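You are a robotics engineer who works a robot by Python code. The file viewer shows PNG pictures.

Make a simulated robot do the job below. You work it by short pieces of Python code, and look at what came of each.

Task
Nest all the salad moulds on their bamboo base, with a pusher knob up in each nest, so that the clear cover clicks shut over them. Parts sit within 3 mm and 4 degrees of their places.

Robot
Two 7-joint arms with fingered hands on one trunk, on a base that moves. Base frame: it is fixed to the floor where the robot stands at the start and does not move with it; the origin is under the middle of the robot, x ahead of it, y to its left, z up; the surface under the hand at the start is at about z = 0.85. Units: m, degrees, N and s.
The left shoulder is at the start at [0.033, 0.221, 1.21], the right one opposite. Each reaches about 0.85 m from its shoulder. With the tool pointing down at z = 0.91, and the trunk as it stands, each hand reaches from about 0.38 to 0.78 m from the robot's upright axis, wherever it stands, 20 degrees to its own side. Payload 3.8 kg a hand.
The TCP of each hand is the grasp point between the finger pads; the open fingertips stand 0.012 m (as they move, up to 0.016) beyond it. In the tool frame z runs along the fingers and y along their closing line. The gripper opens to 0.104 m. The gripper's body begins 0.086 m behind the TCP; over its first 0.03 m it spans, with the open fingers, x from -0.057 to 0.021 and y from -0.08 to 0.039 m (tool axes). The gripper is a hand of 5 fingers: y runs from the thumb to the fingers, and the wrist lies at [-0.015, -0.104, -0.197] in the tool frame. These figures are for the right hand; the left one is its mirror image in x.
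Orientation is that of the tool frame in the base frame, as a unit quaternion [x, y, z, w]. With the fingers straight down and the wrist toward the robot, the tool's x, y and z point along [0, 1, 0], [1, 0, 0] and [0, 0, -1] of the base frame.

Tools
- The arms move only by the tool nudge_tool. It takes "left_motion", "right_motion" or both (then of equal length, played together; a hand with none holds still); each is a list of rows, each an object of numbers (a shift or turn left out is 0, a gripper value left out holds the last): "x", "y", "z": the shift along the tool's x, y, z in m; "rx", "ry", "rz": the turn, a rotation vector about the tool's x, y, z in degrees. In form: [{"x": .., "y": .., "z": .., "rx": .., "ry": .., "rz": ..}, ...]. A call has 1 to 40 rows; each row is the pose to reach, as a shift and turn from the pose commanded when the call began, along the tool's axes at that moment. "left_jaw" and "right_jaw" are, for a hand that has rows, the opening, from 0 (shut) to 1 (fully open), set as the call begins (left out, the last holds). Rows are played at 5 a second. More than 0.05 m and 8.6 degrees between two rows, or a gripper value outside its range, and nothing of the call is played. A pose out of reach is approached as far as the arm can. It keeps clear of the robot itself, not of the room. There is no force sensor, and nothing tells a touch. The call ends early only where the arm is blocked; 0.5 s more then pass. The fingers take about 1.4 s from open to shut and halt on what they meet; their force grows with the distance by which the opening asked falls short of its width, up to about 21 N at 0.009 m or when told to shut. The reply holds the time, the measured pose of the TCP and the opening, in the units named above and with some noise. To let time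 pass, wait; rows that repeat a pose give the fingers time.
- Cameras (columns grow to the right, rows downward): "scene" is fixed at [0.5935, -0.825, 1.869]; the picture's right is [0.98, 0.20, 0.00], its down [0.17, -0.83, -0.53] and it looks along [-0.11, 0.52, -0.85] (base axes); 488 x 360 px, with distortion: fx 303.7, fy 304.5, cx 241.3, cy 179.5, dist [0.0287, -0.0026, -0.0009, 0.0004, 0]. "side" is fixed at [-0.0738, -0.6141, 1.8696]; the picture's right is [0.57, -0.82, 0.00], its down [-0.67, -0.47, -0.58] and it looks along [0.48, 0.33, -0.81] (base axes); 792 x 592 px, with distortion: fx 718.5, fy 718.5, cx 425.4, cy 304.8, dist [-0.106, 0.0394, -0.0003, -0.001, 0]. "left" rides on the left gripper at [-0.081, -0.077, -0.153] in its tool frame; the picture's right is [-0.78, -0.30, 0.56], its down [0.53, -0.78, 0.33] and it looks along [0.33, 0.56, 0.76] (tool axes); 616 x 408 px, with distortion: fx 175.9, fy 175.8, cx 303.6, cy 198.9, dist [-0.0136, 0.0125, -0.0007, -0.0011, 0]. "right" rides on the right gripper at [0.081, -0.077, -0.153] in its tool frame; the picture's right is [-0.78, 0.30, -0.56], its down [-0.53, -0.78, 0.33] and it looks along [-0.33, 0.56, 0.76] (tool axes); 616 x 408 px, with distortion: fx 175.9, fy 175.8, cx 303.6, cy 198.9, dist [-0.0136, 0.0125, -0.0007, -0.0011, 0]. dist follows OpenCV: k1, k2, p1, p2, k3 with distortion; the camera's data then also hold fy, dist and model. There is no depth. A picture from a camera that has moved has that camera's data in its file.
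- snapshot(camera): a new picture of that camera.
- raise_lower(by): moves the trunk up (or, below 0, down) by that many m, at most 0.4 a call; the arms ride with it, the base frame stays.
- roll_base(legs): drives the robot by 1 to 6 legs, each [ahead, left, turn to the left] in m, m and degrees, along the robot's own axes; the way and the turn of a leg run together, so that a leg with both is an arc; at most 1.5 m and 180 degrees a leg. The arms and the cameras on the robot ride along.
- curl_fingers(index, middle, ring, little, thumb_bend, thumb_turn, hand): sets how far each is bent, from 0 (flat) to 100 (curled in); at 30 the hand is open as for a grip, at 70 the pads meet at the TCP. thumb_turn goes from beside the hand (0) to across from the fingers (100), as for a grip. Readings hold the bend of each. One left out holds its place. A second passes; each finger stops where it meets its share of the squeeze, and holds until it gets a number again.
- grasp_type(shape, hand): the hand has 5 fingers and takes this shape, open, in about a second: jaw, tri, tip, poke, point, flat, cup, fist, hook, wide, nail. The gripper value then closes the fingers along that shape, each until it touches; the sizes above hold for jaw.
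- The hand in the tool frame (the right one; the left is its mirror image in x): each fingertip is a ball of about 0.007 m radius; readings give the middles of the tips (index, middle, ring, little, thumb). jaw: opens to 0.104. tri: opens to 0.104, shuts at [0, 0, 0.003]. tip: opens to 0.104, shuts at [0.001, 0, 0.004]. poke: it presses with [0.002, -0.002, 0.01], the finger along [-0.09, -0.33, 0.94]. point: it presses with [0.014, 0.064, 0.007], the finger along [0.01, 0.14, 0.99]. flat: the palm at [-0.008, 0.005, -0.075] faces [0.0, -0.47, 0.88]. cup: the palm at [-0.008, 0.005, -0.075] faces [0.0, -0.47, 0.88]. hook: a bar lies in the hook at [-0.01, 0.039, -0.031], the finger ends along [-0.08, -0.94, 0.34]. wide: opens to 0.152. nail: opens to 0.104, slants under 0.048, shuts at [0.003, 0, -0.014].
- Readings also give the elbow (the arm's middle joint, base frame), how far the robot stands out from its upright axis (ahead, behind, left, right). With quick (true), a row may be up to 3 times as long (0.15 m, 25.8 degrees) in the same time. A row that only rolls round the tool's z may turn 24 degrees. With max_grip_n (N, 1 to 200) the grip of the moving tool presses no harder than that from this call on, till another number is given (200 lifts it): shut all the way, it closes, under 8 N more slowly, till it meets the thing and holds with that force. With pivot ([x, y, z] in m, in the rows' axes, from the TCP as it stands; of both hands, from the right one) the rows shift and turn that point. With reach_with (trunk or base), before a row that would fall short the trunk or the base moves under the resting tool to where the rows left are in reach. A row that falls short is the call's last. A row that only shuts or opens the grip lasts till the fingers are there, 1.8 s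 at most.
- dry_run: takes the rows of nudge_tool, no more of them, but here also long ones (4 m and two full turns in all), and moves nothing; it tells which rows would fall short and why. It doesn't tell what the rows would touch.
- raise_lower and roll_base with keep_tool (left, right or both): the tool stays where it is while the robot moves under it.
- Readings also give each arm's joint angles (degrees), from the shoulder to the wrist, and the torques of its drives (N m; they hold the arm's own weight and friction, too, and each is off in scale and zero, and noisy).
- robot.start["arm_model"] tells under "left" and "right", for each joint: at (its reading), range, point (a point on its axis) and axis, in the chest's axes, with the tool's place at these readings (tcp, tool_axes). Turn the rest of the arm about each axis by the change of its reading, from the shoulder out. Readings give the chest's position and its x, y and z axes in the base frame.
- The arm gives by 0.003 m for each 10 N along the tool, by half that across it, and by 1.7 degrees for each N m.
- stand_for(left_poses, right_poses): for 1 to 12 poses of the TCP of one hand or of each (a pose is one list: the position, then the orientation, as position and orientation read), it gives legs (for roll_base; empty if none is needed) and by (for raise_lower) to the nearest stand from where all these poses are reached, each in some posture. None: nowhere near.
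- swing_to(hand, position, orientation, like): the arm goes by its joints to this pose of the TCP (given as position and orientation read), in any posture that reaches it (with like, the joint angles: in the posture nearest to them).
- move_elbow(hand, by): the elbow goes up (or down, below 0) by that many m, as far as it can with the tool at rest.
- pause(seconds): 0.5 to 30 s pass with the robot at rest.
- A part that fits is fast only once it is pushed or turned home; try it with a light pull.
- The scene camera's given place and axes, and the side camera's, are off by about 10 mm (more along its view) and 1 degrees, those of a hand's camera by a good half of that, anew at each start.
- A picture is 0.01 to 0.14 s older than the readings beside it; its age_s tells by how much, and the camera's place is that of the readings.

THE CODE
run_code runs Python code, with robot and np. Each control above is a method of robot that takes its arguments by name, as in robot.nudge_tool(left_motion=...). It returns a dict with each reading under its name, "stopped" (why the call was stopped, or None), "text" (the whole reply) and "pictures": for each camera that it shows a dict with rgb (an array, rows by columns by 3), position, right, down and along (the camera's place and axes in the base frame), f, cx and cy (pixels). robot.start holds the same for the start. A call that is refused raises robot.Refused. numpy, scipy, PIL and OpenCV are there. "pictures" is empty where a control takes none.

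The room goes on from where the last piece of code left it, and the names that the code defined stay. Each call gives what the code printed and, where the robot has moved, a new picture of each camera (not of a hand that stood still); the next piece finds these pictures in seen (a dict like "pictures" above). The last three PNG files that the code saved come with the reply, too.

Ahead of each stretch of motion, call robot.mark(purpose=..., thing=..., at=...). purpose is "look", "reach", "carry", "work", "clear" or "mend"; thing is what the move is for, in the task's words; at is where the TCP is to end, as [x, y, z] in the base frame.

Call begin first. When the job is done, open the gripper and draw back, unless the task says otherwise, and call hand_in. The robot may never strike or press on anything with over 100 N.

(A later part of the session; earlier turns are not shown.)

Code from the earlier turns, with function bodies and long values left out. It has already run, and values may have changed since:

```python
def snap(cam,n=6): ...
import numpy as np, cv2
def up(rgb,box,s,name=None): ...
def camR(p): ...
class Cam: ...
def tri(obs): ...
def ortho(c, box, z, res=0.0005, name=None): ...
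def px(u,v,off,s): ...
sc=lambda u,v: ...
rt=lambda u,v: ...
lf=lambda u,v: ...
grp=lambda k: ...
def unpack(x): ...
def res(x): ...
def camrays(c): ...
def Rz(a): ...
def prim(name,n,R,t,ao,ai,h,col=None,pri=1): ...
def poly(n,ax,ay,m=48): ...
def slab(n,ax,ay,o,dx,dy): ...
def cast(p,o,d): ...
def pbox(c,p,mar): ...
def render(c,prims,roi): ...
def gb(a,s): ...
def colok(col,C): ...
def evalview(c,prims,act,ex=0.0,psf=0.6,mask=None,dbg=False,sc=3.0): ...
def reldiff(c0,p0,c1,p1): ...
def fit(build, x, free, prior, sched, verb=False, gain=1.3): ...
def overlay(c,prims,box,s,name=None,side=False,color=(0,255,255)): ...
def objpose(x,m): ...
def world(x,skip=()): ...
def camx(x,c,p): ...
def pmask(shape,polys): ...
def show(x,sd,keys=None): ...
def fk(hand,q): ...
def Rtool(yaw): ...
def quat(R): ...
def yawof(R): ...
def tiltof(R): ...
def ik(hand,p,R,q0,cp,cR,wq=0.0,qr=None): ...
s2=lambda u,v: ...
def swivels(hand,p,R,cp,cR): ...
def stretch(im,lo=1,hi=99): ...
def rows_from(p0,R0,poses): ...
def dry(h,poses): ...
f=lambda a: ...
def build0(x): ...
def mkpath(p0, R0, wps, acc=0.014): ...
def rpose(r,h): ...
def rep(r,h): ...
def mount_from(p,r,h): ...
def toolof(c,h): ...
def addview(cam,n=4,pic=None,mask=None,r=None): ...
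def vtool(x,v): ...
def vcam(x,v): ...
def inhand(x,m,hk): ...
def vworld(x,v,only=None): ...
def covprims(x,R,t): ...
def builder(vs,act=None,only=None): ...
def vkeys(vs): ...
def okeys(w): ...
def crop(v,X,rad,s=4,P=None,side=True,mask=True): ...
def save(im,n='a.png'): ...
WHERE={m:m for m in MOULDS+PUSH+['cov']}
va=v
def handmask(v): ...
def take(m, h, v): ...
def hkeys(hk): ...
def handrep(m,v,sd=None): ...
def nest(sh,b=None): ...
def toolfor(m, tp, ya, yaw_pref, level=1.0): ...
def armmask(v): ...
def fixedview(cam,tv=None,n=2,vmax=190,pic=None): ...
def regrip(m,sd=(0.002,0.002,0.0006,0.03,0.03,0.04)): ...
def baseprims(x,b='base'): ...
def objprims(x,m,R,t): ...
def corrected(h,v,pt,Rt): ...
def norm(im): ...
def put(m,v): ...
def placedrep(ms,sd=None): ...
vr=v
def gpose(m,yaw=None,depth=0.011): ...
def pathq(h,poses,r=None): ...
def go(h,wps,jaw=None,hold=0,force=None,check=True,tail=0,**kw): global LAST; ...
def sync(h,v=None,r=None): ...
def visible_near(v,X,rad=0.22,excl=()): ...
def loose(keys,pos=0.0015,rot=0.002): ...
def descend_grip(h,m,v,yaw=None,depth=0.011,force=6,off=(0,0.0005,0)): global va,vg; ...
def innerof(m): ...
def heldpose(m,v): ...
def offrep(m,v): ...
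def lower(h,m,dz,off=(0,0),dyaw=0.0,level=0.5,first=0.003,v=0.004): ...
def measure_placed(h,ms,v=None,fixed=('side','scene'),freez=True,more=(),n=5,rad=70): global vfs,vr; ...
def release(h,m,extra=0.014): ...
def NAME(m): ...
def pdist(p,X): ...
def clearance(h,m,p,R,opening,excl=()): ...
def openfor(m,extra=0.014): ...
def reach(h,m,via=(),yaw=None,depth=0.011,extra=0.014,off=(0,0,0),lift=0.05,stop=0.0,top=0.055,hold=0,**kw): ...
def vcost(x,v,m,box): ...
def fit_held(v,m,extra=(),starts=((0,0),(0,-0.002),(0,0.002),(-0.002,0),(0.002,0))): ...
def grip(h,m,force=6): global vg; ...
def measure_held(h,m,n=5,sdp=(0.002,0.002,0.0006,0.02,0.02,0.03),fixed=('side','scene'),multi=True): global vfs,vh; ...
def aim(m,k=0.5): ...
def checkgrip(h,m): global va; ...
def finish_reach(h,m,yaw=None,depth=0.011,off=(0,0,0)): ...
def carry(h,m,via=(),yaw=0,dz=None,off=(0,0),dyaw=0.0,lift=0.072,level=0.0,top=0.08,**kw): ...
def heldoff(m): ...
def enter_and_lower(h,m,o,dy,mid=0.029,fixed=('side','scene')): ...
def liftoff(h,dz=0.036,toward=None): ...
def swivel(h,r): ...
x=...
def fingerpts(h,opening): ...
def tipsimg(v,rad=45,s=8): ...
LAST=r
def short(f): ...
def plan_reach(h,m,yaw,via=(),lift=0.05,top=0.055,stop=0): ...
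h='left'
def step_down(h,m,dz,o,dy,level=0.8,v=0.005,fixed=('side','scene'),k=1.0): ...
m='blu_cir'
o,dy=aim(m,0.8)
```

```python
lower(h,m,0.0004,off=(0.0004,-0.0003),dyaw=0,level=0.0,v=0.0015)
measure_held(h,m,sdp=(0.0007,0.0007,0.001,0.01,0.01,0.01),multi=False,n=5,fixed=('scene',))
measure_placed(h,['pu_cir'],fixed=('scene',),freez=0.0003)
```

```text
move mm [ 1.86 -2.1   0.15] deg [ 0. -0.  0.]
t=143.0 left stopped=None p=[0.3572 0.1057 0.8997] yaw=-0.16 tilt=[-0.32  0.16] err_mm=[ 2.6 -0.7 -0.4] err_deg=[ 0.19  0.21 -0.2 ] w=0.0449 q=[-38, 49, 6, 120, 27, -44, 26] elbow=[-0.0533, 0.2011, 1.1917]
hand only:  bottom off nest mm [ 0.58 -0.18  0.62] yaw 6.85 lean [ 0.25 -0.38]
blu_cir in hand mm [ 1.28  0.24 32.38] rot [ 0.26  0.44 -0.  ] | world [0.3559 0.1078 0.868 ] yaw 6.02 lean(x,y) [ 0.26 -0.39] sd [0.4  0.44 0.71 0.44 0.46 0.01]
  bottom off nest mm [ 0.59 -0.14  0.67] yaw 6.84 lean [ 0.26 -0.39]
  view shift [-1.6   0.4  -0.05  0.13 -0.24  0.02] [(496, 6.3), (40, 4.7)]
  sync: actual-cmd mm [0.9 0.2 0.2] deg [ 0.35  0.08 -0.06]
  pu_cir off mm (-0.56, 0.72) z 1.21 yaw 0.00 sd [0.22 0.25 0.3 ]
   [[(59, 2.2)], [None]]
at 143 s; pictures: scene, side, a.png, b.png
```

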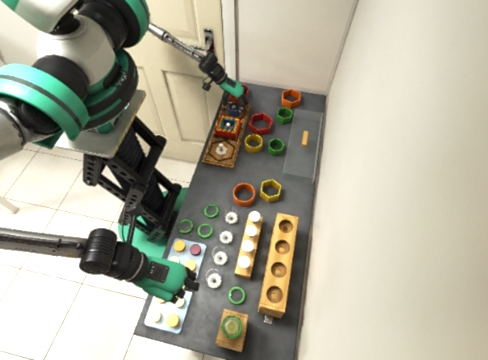

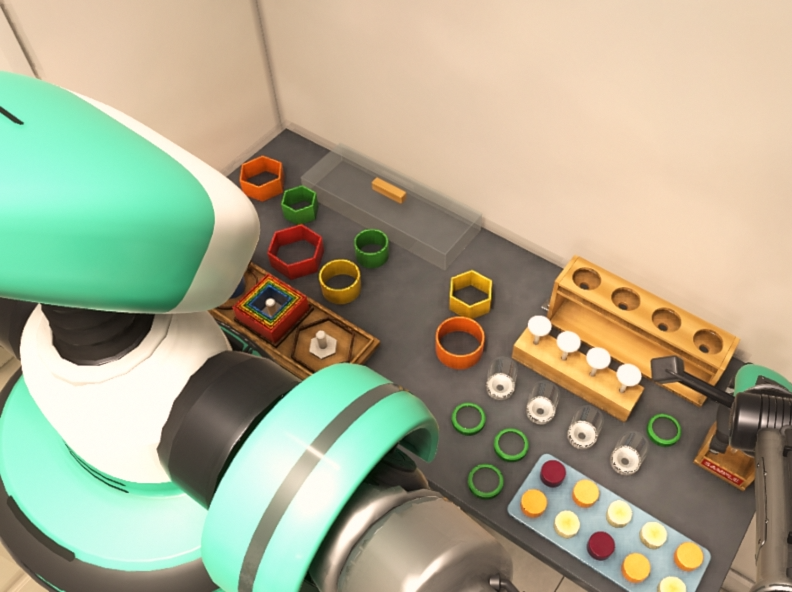

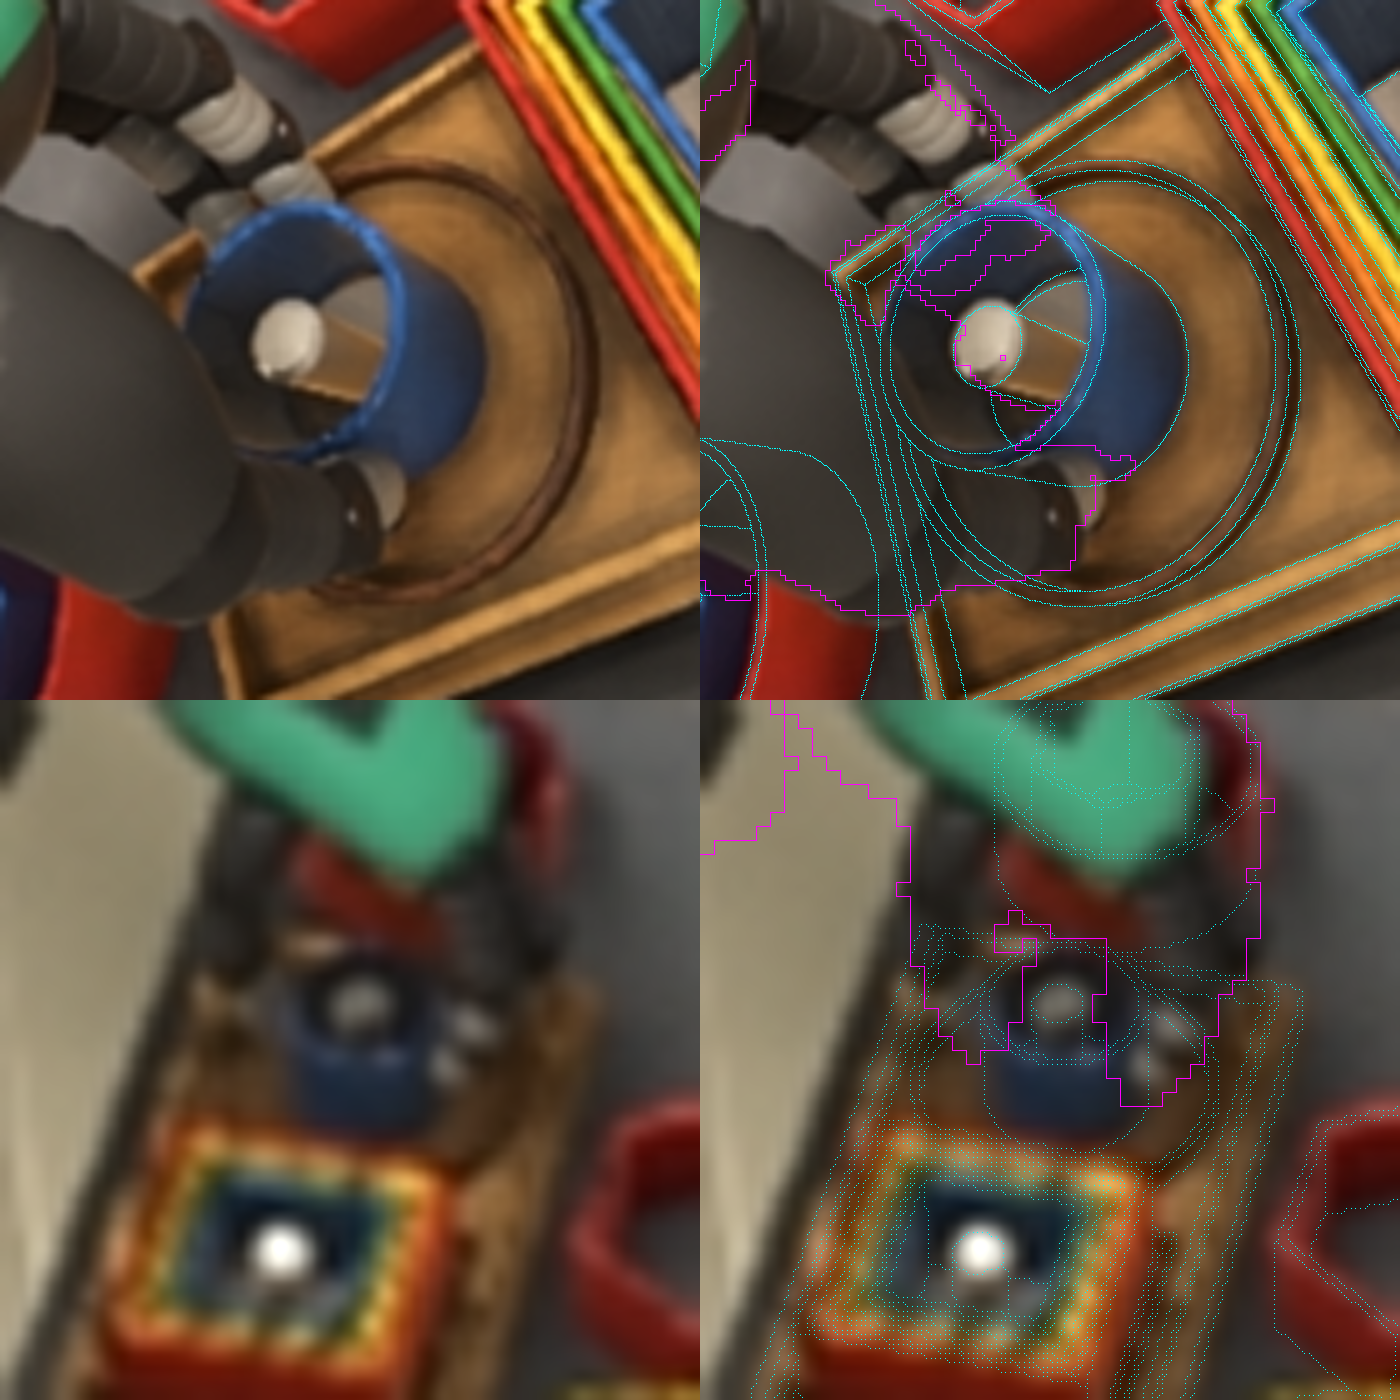

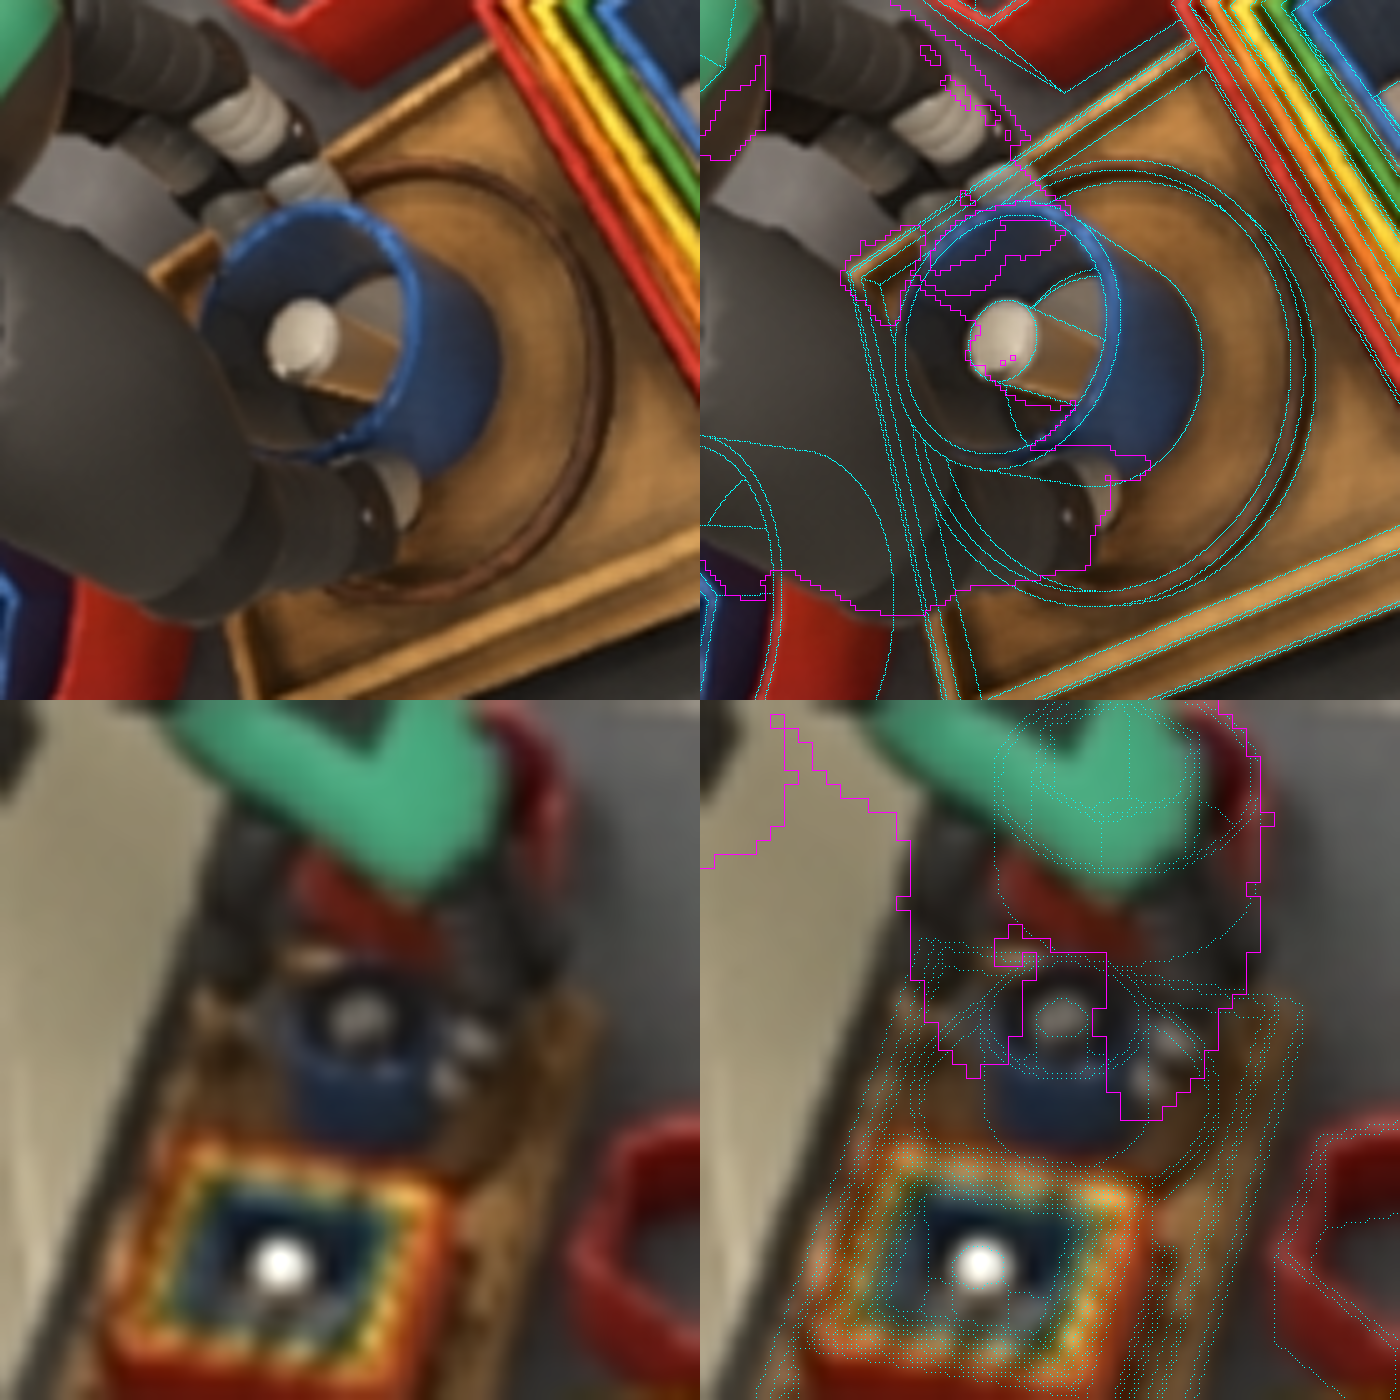

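```python
release(h,m)
measure_placed(h,[m,'pu_cir'],fixed=('scene',))
sync(h,vr); vprev=vr
m='gre_cir'
print({k:round(float(v),4) for k,v in x.items() if k.startswith(m+'.') or k.startswith('cov.')})
for yaw in (-90,-75,-60,-45,45,60):
    P=plan_reach(h,m,yaw,lift=0.045,top=0.06); Q=pathq(h,P)
    print(yaw,clearance(h,m,*gpose(m,yaw),openfor(m,0.016)),len(P),np.round(Q[-1],2),Q[:,3].max().round(),Q[:,9].max().round(3))
```

```text
t=144.5 left stopped=None p=[0.3571 0.1057 0.8994] yaw=-0.16 tilt=[-0.32  0.32] err_mm=[ 2.3 -0.7 -0.8] err_deg=[ 0.15  0.39 -0.19] w=0.0654 q=[-38, 49, 6, 120, 27, -44, 26] elbow=[-0.0533, 0.2011, 1.1917]
  blu_cir off mm (0.47, -0.64) z 1.72 yaw 0.00 sd [0.61 0.35 1.03]
  pu_cir off mm (-0.33, 0.41) z 1.26 yaw 0.00 sd [0.72 0.63 1.25]
   [[(554, 4.6), (59, 2.2)], [(81, 6.9), None]]
  sync: actual-cmd mm [ 0.8  0.  -0.3] deg [ 0.32  0.09 -0.03]
{'gre_cir.x': 0.5658, 'gre_cir.y': -0.0453, 'gre_cir.a': 0.0, 'gre_cir.z': 0.0, 'cov.x': 0.6746, 'cov.y': -0.0068, 'cov.a': -0.0148, 'cov.z': 0.0}
-90 [(31.1, 'cover'), (39.6, 'red_hex'), (52.4, 'yel_cir')] 19 [ 50.62  18.9  -42.44  31.67  83.12 -74.7  -97.56   0.     0.27   0.06   1.19] 125.0 0.248
-75 [(16.4, 'cover'), (30.4, 'red_hex'), (48.8, 'yel_cir')] 17 [ 41.95  25.53 -40.08  49.19  80.65 -65.84 -77.78   0.     0.24   0.09   1.17] 125.0 0.242
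-60 [(3.8, 'cover'), (27.8, 'red_hex'), (35.5, 'yel_cir')] 15 [ 35.58  29.57 -38.73  61.    74.55 -56.97 -58.09   0.     0.21   0.11   1.16] 125.0 0.237
-45 [(-6.5, 'cover'), (22.0, 'yel_cir'), (30.5, 'red_hex')] 13 [ 30.44  31.76 -37.62  69.94  63.29 -50.16 -35.94   0.     0.19   0.12   1.15] 125.0 0.229
45 [(-4.5, 'cover'), (21.3, 'yel_cir'), (44.3, 'handle')] 13 [ 22.56   8.71 -26.94  74.9  -17.43 -78.33  71.18   0.     0.18   0.01   1.1 ] 126.0 0.209
60 [(5.7, 'cover'), (34.8, 'yel_cir'), (55.0, 'handle')] 15 [ 26.09   3.12 -24.67  67.65 -23.53 -85.09  82.77   0.     0.19  -0.02   1.11] 126.0 0.209
at 145 s; pictures: scene, left, side, b.png
```

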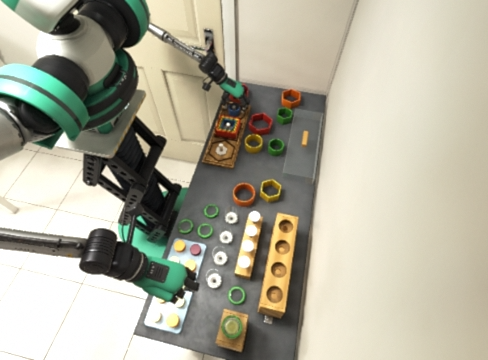

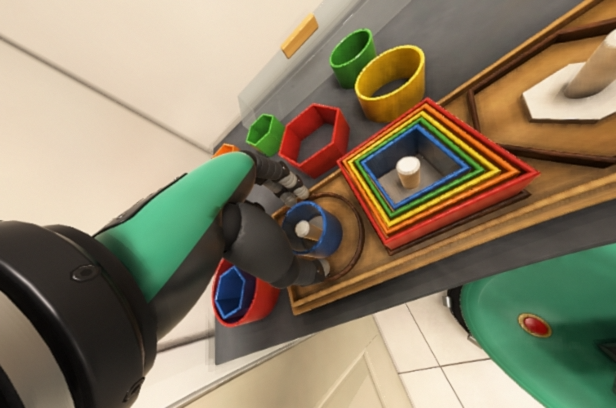

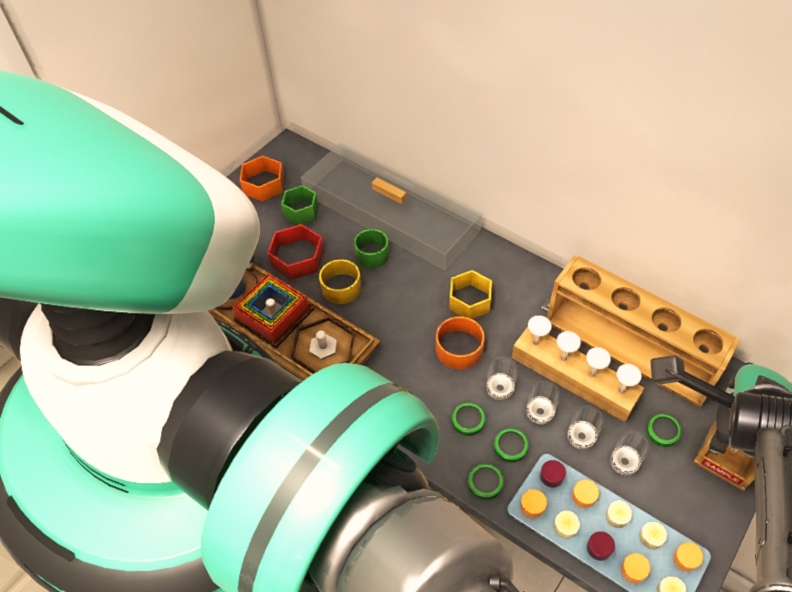

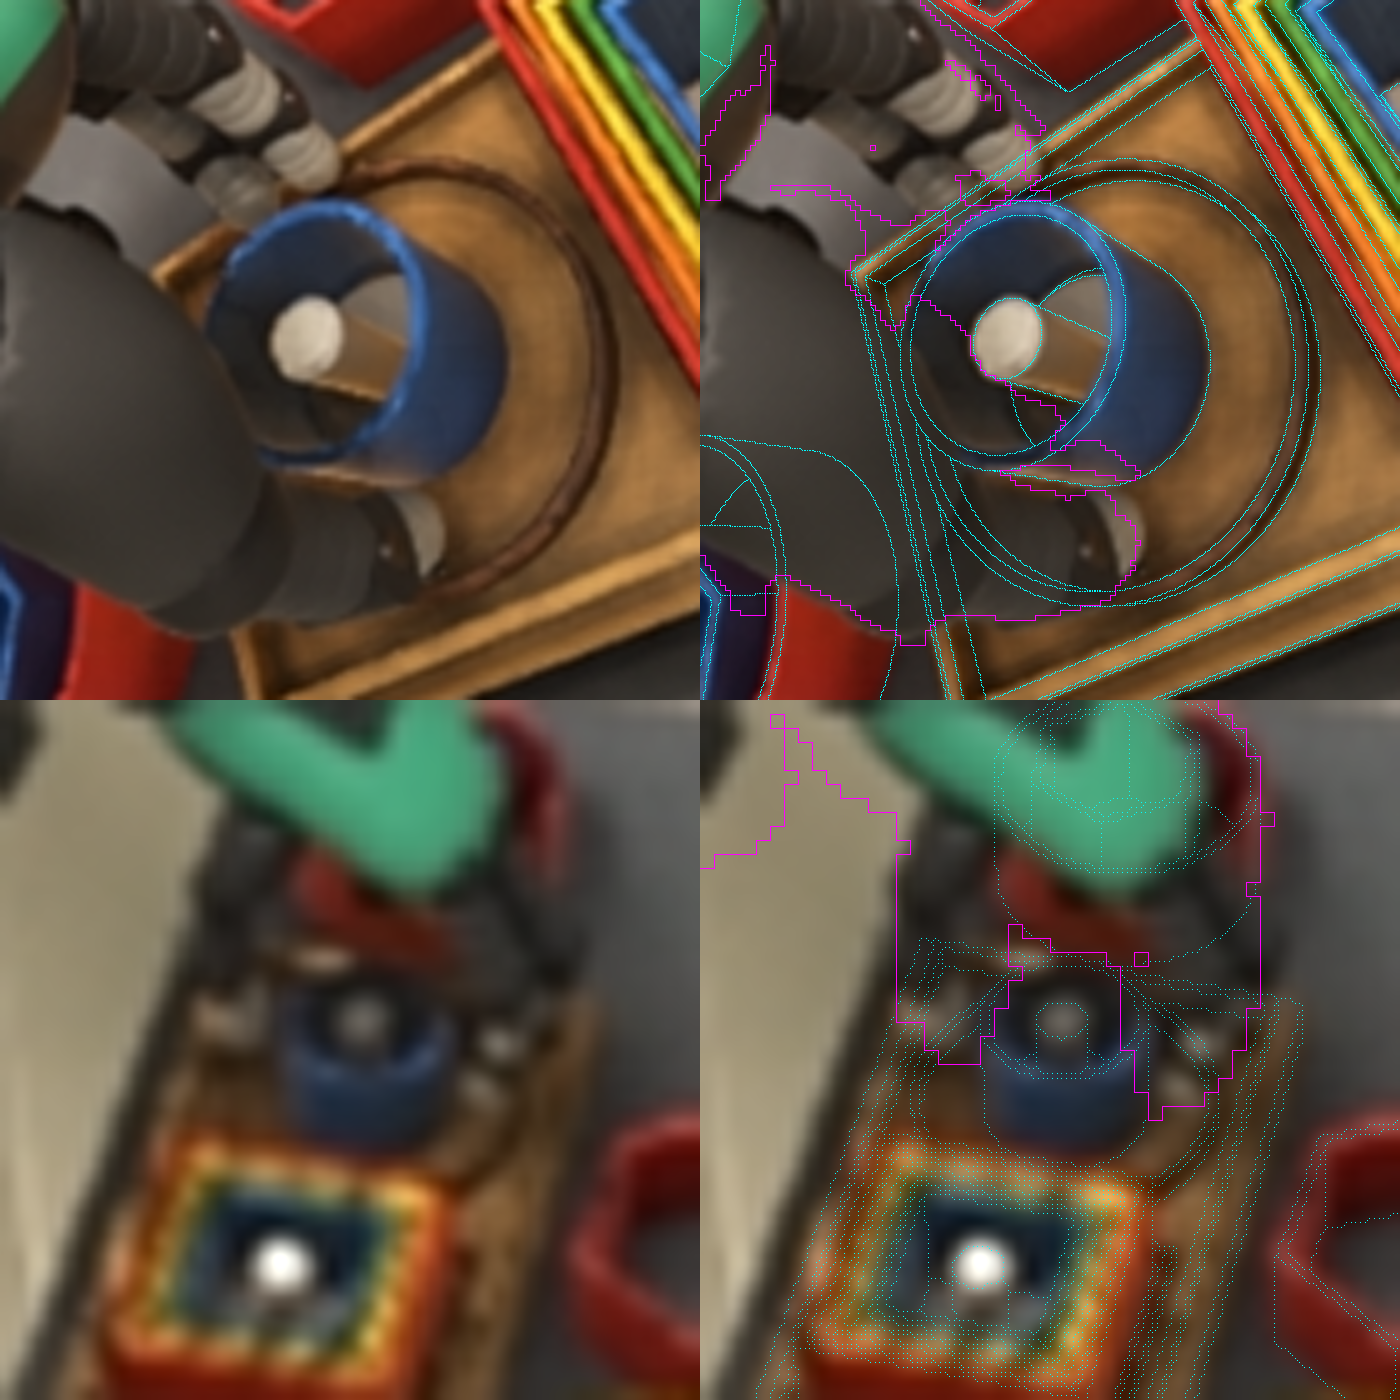

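```python
m='gre_cir'
r=reach(h,m,[],yaw=78,extra=0.016,off=(0,-0.001,0),lift=0.045,top=0.06)
print(swivel(h,LAST))
to=checkgrip(h,m)
measure_placed(None,['blu_cir','pu_cir'],fixed=('scene',),more=[vprev])
```

```text
clearance [(21.0, 'cover'), (43.6, 'red_hex'), (51.0, 'yel_cir')]
t=148.4 left stopped=None p=[ 0.5677 -0.048   0.8801] yaw=77.94 tilt=[-0.08  0.35] err_mm=[ 2.1 -1.7 -1.6] err_deg=[-0.08  0.35 -0.06] w=0.0772 q=[34, 0, -27, 54, -22, -93, 100] elbow=[0.2242, -0.0338, 1.1303]
(16.3, 0.115)
  sync: actual-cmd mm [ 2.4 -2.7 -1.8] deg [0.16 0.17 0.07]
  view shift [ 0.58 -1.27  0.21  0.22  0.03  0.02] obj shift [0.04 0.1 ] (1114, 3.5)
  in tool mm [ 3.   3.5 29.2]
  blu_cir off mm (0.45, -0.65) z 1.75 yaw 0.00 sd [0.62 0.35 1.04]
  pu_cir off mm (-0.35, 0.39) z 1.30 yaw 0.00 sd [0.79 0.68 1.37]
   [[None, None], [(552, 4.6), (59, 2.2)]]
at 148 s; pictures: scene, left, side, b.png
```

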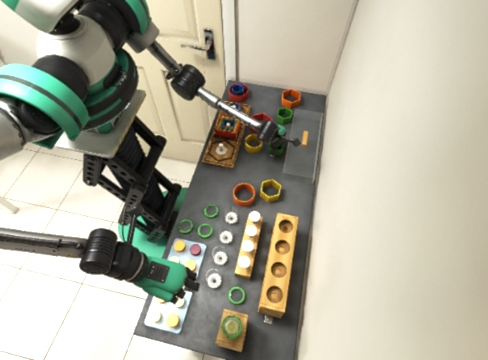

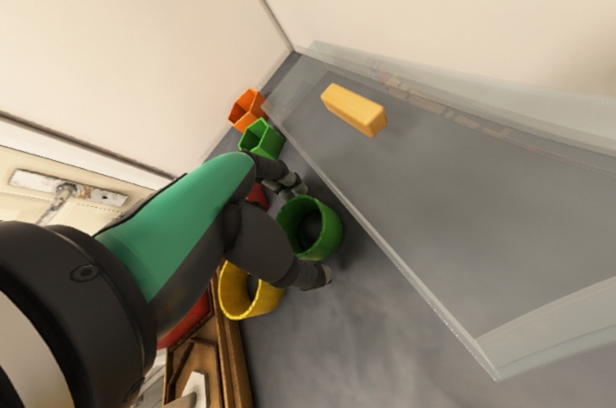

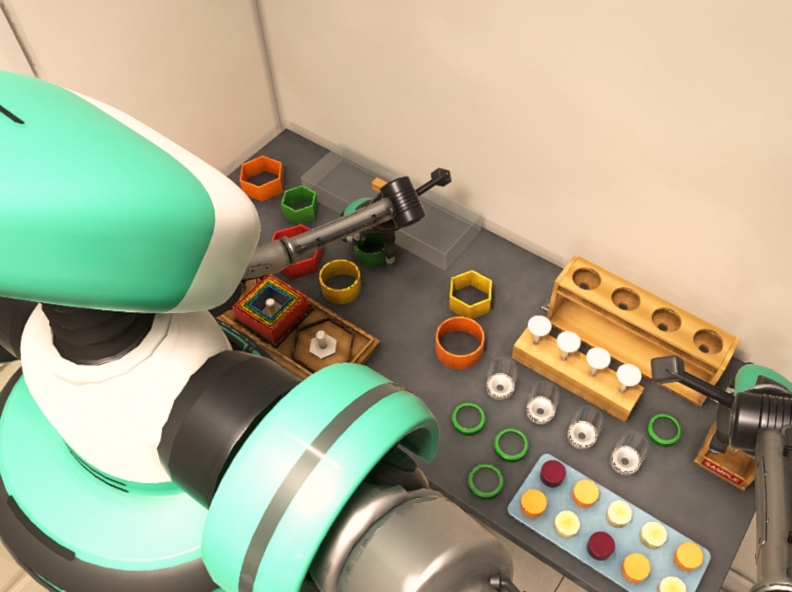

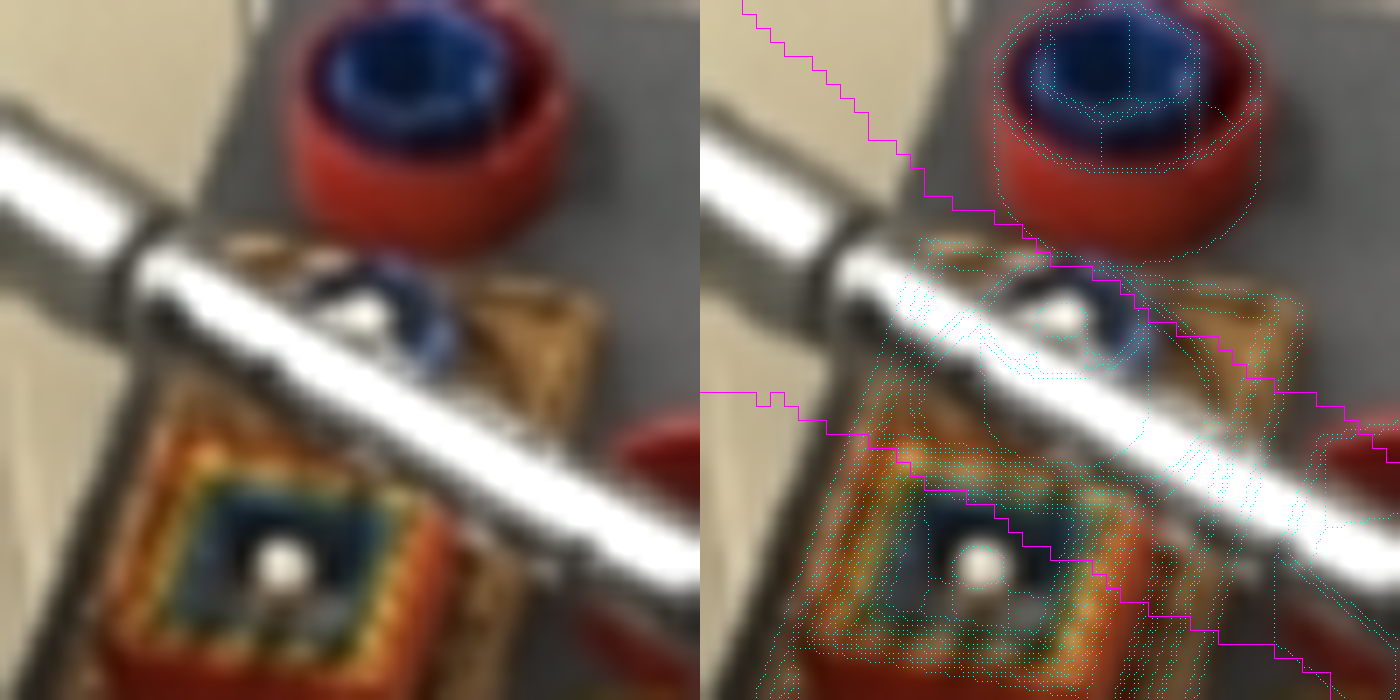

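```python
vcov1=va
print(va.keys())
grip(h,m,6)
vcov1b=vg
```

```text
dict_keys(['cam', 'pic', 'id', 'where', 'mask', 'c0', 'r', 'vmax', 'act'])
t=149.7 left stopped=None p=[ 0.5676 -0.0481  0.8799] yaw=77.94 tilt=[-0.08  0.35] err_mm=[ 1.9 -1.4 -1.5] err_deg=[-0.1   0.31 -0.02] w=0.0569 q=[34, 0, -27, 54, -22, -93, 100] elbow=[0.2242, -0.0338, 1.1303]
   [[-0.0091, 0.0332, 0.0041], [0.0091, 0.035, 0.0041], [0.0242, -0.0066, -0.0543], [0.0359, -0.0081, -0.0616], [0.0002, -0.0394, 0.0024]]
  starts: cost [158, 0, 160, 1, 152, 151, 1, 3, 132] pick 1 spread mm [0.  0.1]
gre_cir in hand mm [ 3.02  0.61 29.43] rot [-0.5  -0.02 -0.  ] | world [ 0.565  -0.0482  0.85  ] yaw -0.00 lean(x,y) [-0.08 -0.5 ]
at 150 s; pictures: scene, left, side, a.png
```

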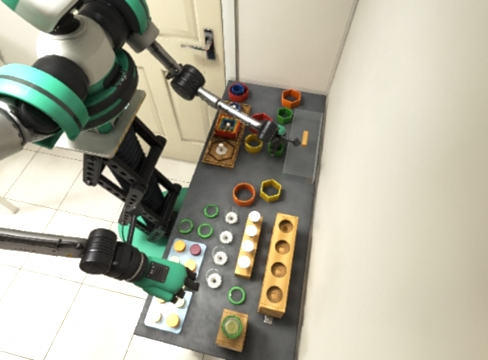

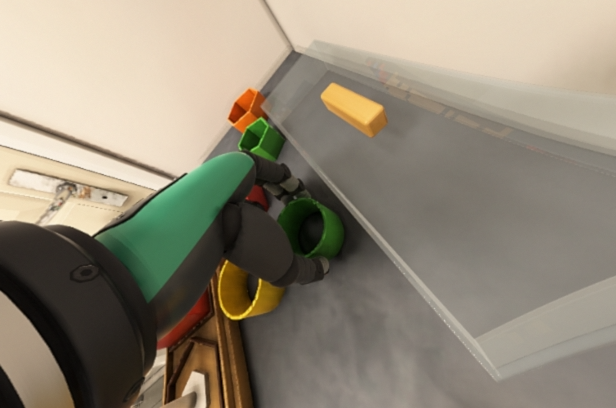

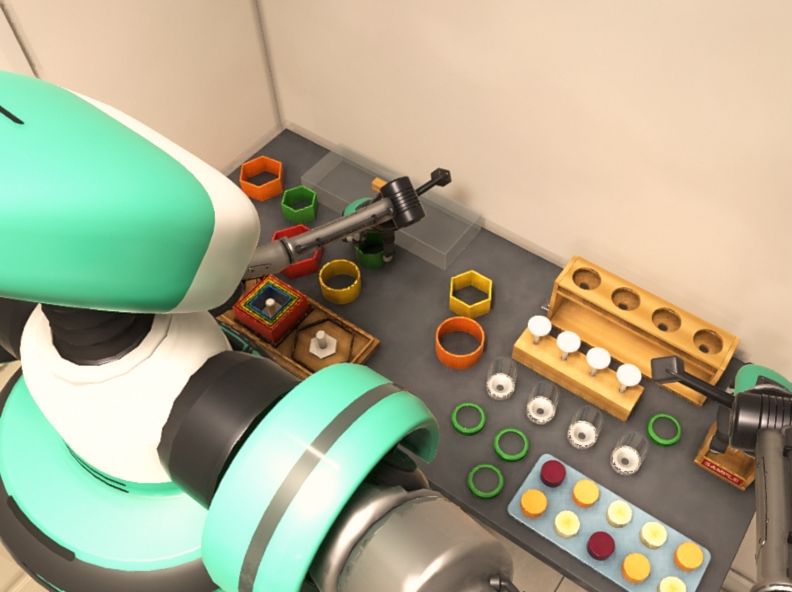

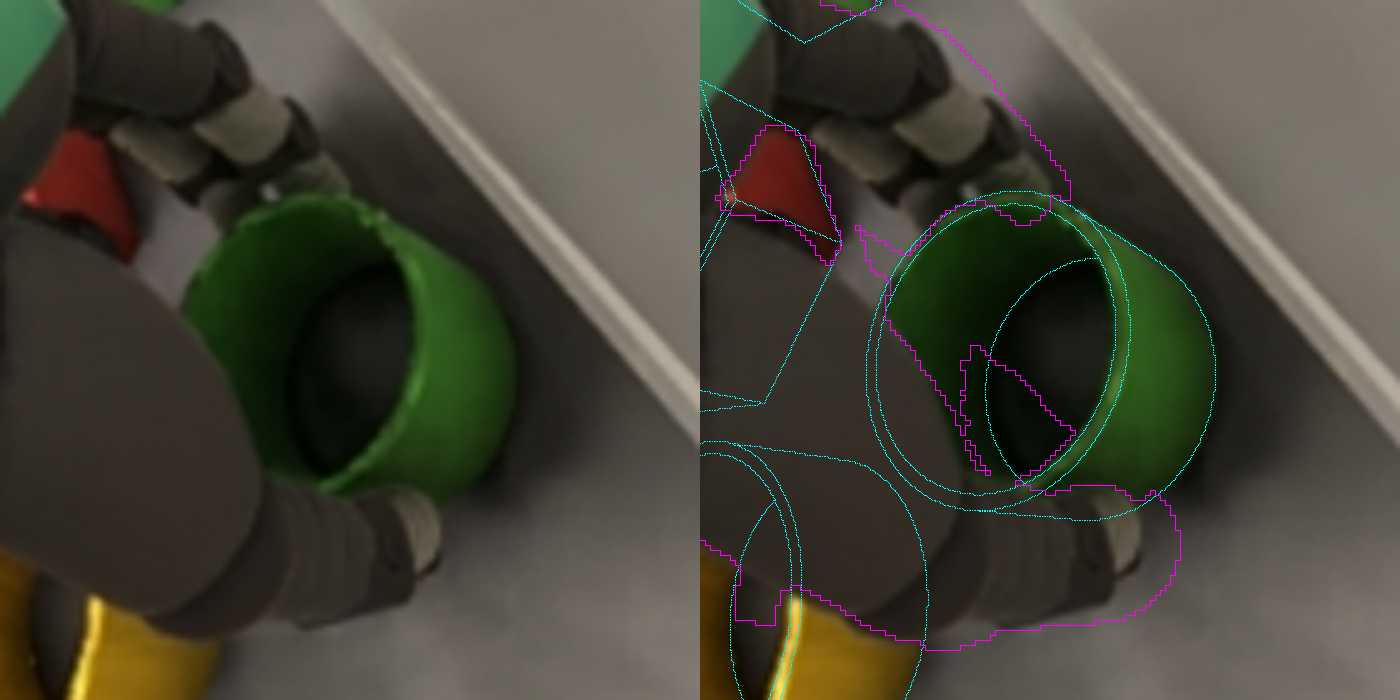

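```python
o,dy=aim(m,0.5); print(o)
r=carry(h,m,[],yaw=12,off=o,dyaw=dy,lift=0.074,top=0.072)
print(swivel(h,LAST))
measure_held(h,m,fixed=('scene',))
```

```text
(np.float64(0.00022311440889269396), np.float64(-0.00032447813206476495))
  to [0.3556 0.1045 0.9415] 12.0
t=153.5 left stopped=None p=[0.3574 0.1045 0.9397] yaw=11.86 tilt=[-0.09  0.07] err_mm=[ 1.8 -0.  -1.8] err_deg=[-0.09  0.07 -0.14] w=0.0537 q=[-40, 53, 8, 128, 18, -54, 48] elbow=[-0.0451, 0.2167, 1.2076]
(70.4, 0.264)
  starts: cost [7, 3, 7, 0, 11, 3, 10, 4, 22] pick 3 spread mm [0.1 0. ]
hand only:  bottom off nest mm [ 0.12 -0.3  43.69] yaw -65.22 lean [-0.24  1.69]
gre_cir in hand mm [ 3.42  0.59 29.32] rot [ 0.19 -1.41  0.  ] | world [0.3554 0.1077 0.911 ] yaw -66.03 lean(x,y) [-0.22  1.61] sd [0.42 0.48 0.52 0.57 0.55 0.01]
  bottom off nest mm [ 0.06 -0.24 43.75] yaw -65.22 lean [-0.22  1.61]
  view shift [ 1.2   1.2  -1.06  0.23 -0.41  0.12] [(817, 4.7), (186, 6.2)]
  sync: actual-cmd mm [-0.2 -0.3 -1.1] deg [ 0.09 -0.18 -0.01]
at 154 s; pictures: scene, left, side, a.png
```

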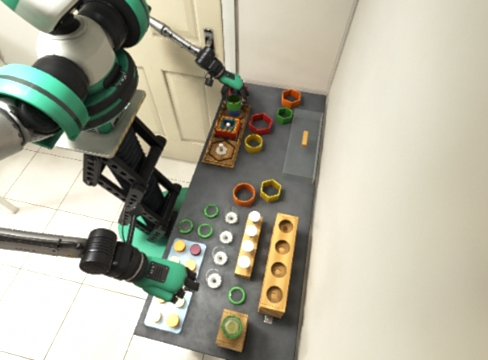

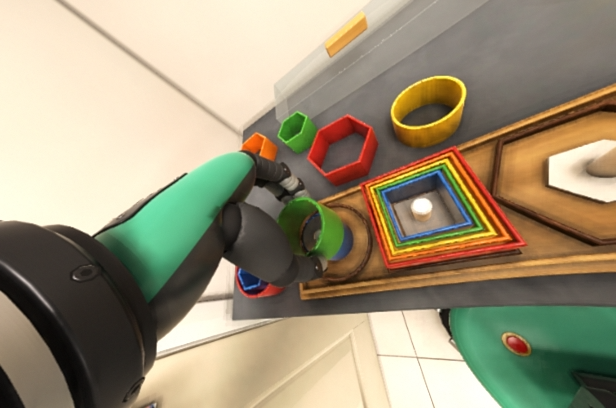

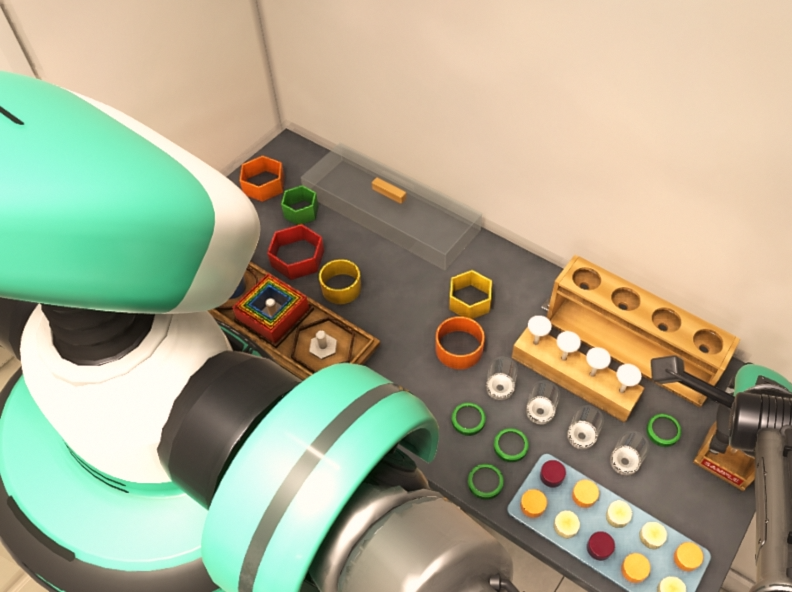

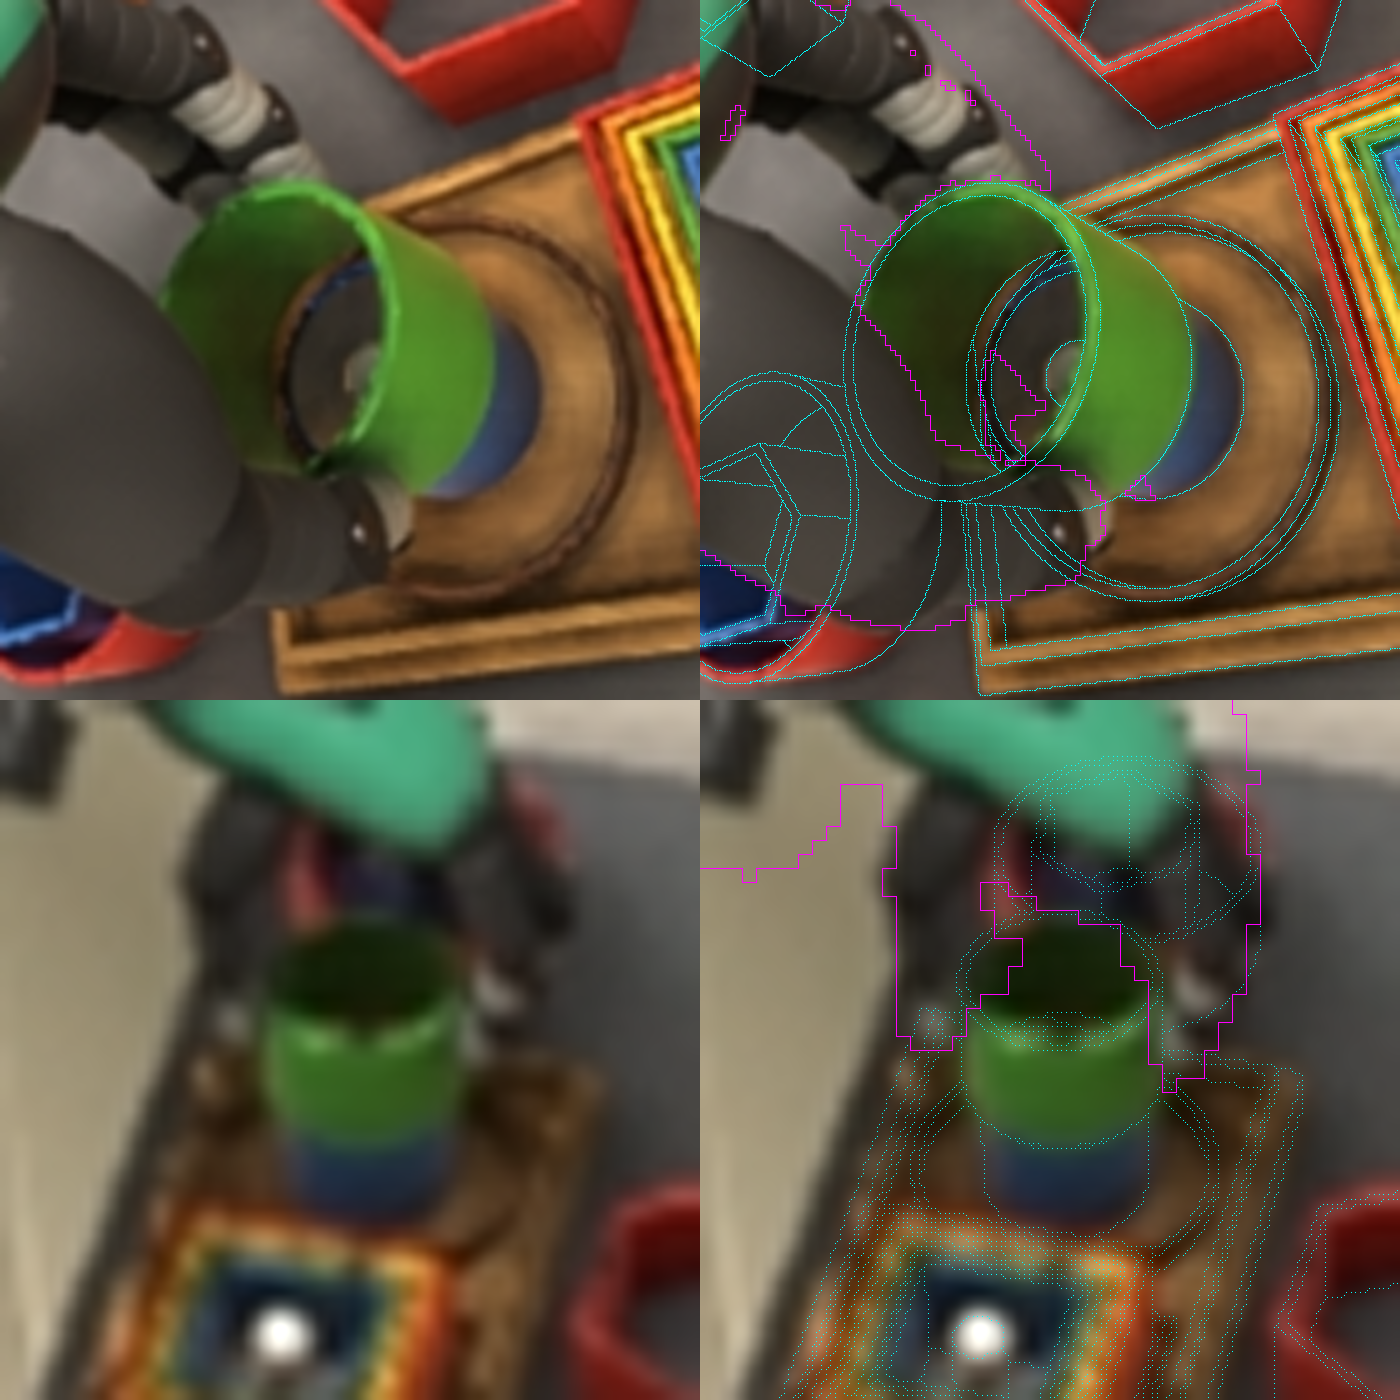

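```python
SC=('scene',)
ok=step_down(h,m,0.029,o,0,level=0.6,k=0.9,fixed=SC)
if ok: ok=step_down(h,m,0.0,(o[0]*0.6,o[1]*0.6),0,level=0.5,k=0.8,v=0.004,fixed=SC)
```

```text
move mm [  0.21  -0.57 -14.82] deg [0.97 0.13 0.  ]
t=154.9 left stopped=None p=[0.3572 0.1028 0.9264] yaw=11.86 tilt=[0.86 0.33] err_mm=[ 1.4 -1.1 -0.2] err_deg=[-0.1   0.21 -0.14] w=0.0545 q=[-38, 52, 5, 126, 16, -54, 48] elbow=[-0.0475, 0.2125, 1.1962]
hand only:  bottom off nest mm [ 0.31 -3.07 29.88] yaw -64.98 lean [-0.07 -0.15]
gre_cir in hand mm [ 3.01  0.73 29.59] rot [-0.14 -0.92  0.  ] | world [0.3557 0.1046 0.8972] yaw -65.83 lean(x,y) [-0.12 -0.16] sd [0.46 0.6  0.99 0.54 0.58 0.01]
  bottom off nest mm [ 0.33 -3.32 29.93] yaw -65.02 lean [-0.12 -0.16]
  view shift [-0.64 -0.91  0.42  0.58 -0.25  0.24] [(743, 4.5), (153, 5.8)]
  sync: actual-cmd mm [-0.2 -2.8  0.1] deg [ 0.32 -0.    0.19]
free [ 0.33 -3.32 29.93]
  move mm [ -0.13   2.54 -29.93] deg [-0.08  0.06 -0.  ]
t=156.4 left stopped=None p=[0.3569 0.1061 0.8965] yaw=11.86 tilt=[0.86 0.33] err_mm=[ 1.2 -0.1 -0.2] err_deg=[-0.04  0.14 -0.16] w=0.0546 q=[-35, 50, 1, 122, 13, -50, 48] elbow=[-0.0444, 0.2089, 1.1865]
hand only:  bottom off nest mm [1.01 1.66 0.05] yaw -65.27 lean [-0.23  0.19]
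gre_cir in hand mm [ 2.7   0.79 29.32] rot [-0.2  -0.89  0.  ] | world [0.3564 0.1096 0.8673] yaw -66.09 lean(x,y) [-0.23  0.16] sd [0.6  0.76 1.35 0.71 0.72 0.01]
  bottom off nest mm [1.01 1.64 0.05] yaw -65.27 lean [-0.23  0.16]
  view shift [-1.4   0.1   0.48  0.18 -0.25  0.04] [(362, 7.0), None]
  sync: actual-cmd mm [ 0.3  0.1 -0.1] deg [-0.01 -0.13 -0.08]
free [1.01 1.64 0.05]
at 156 s; pictures: scene, left, side, a.png
```

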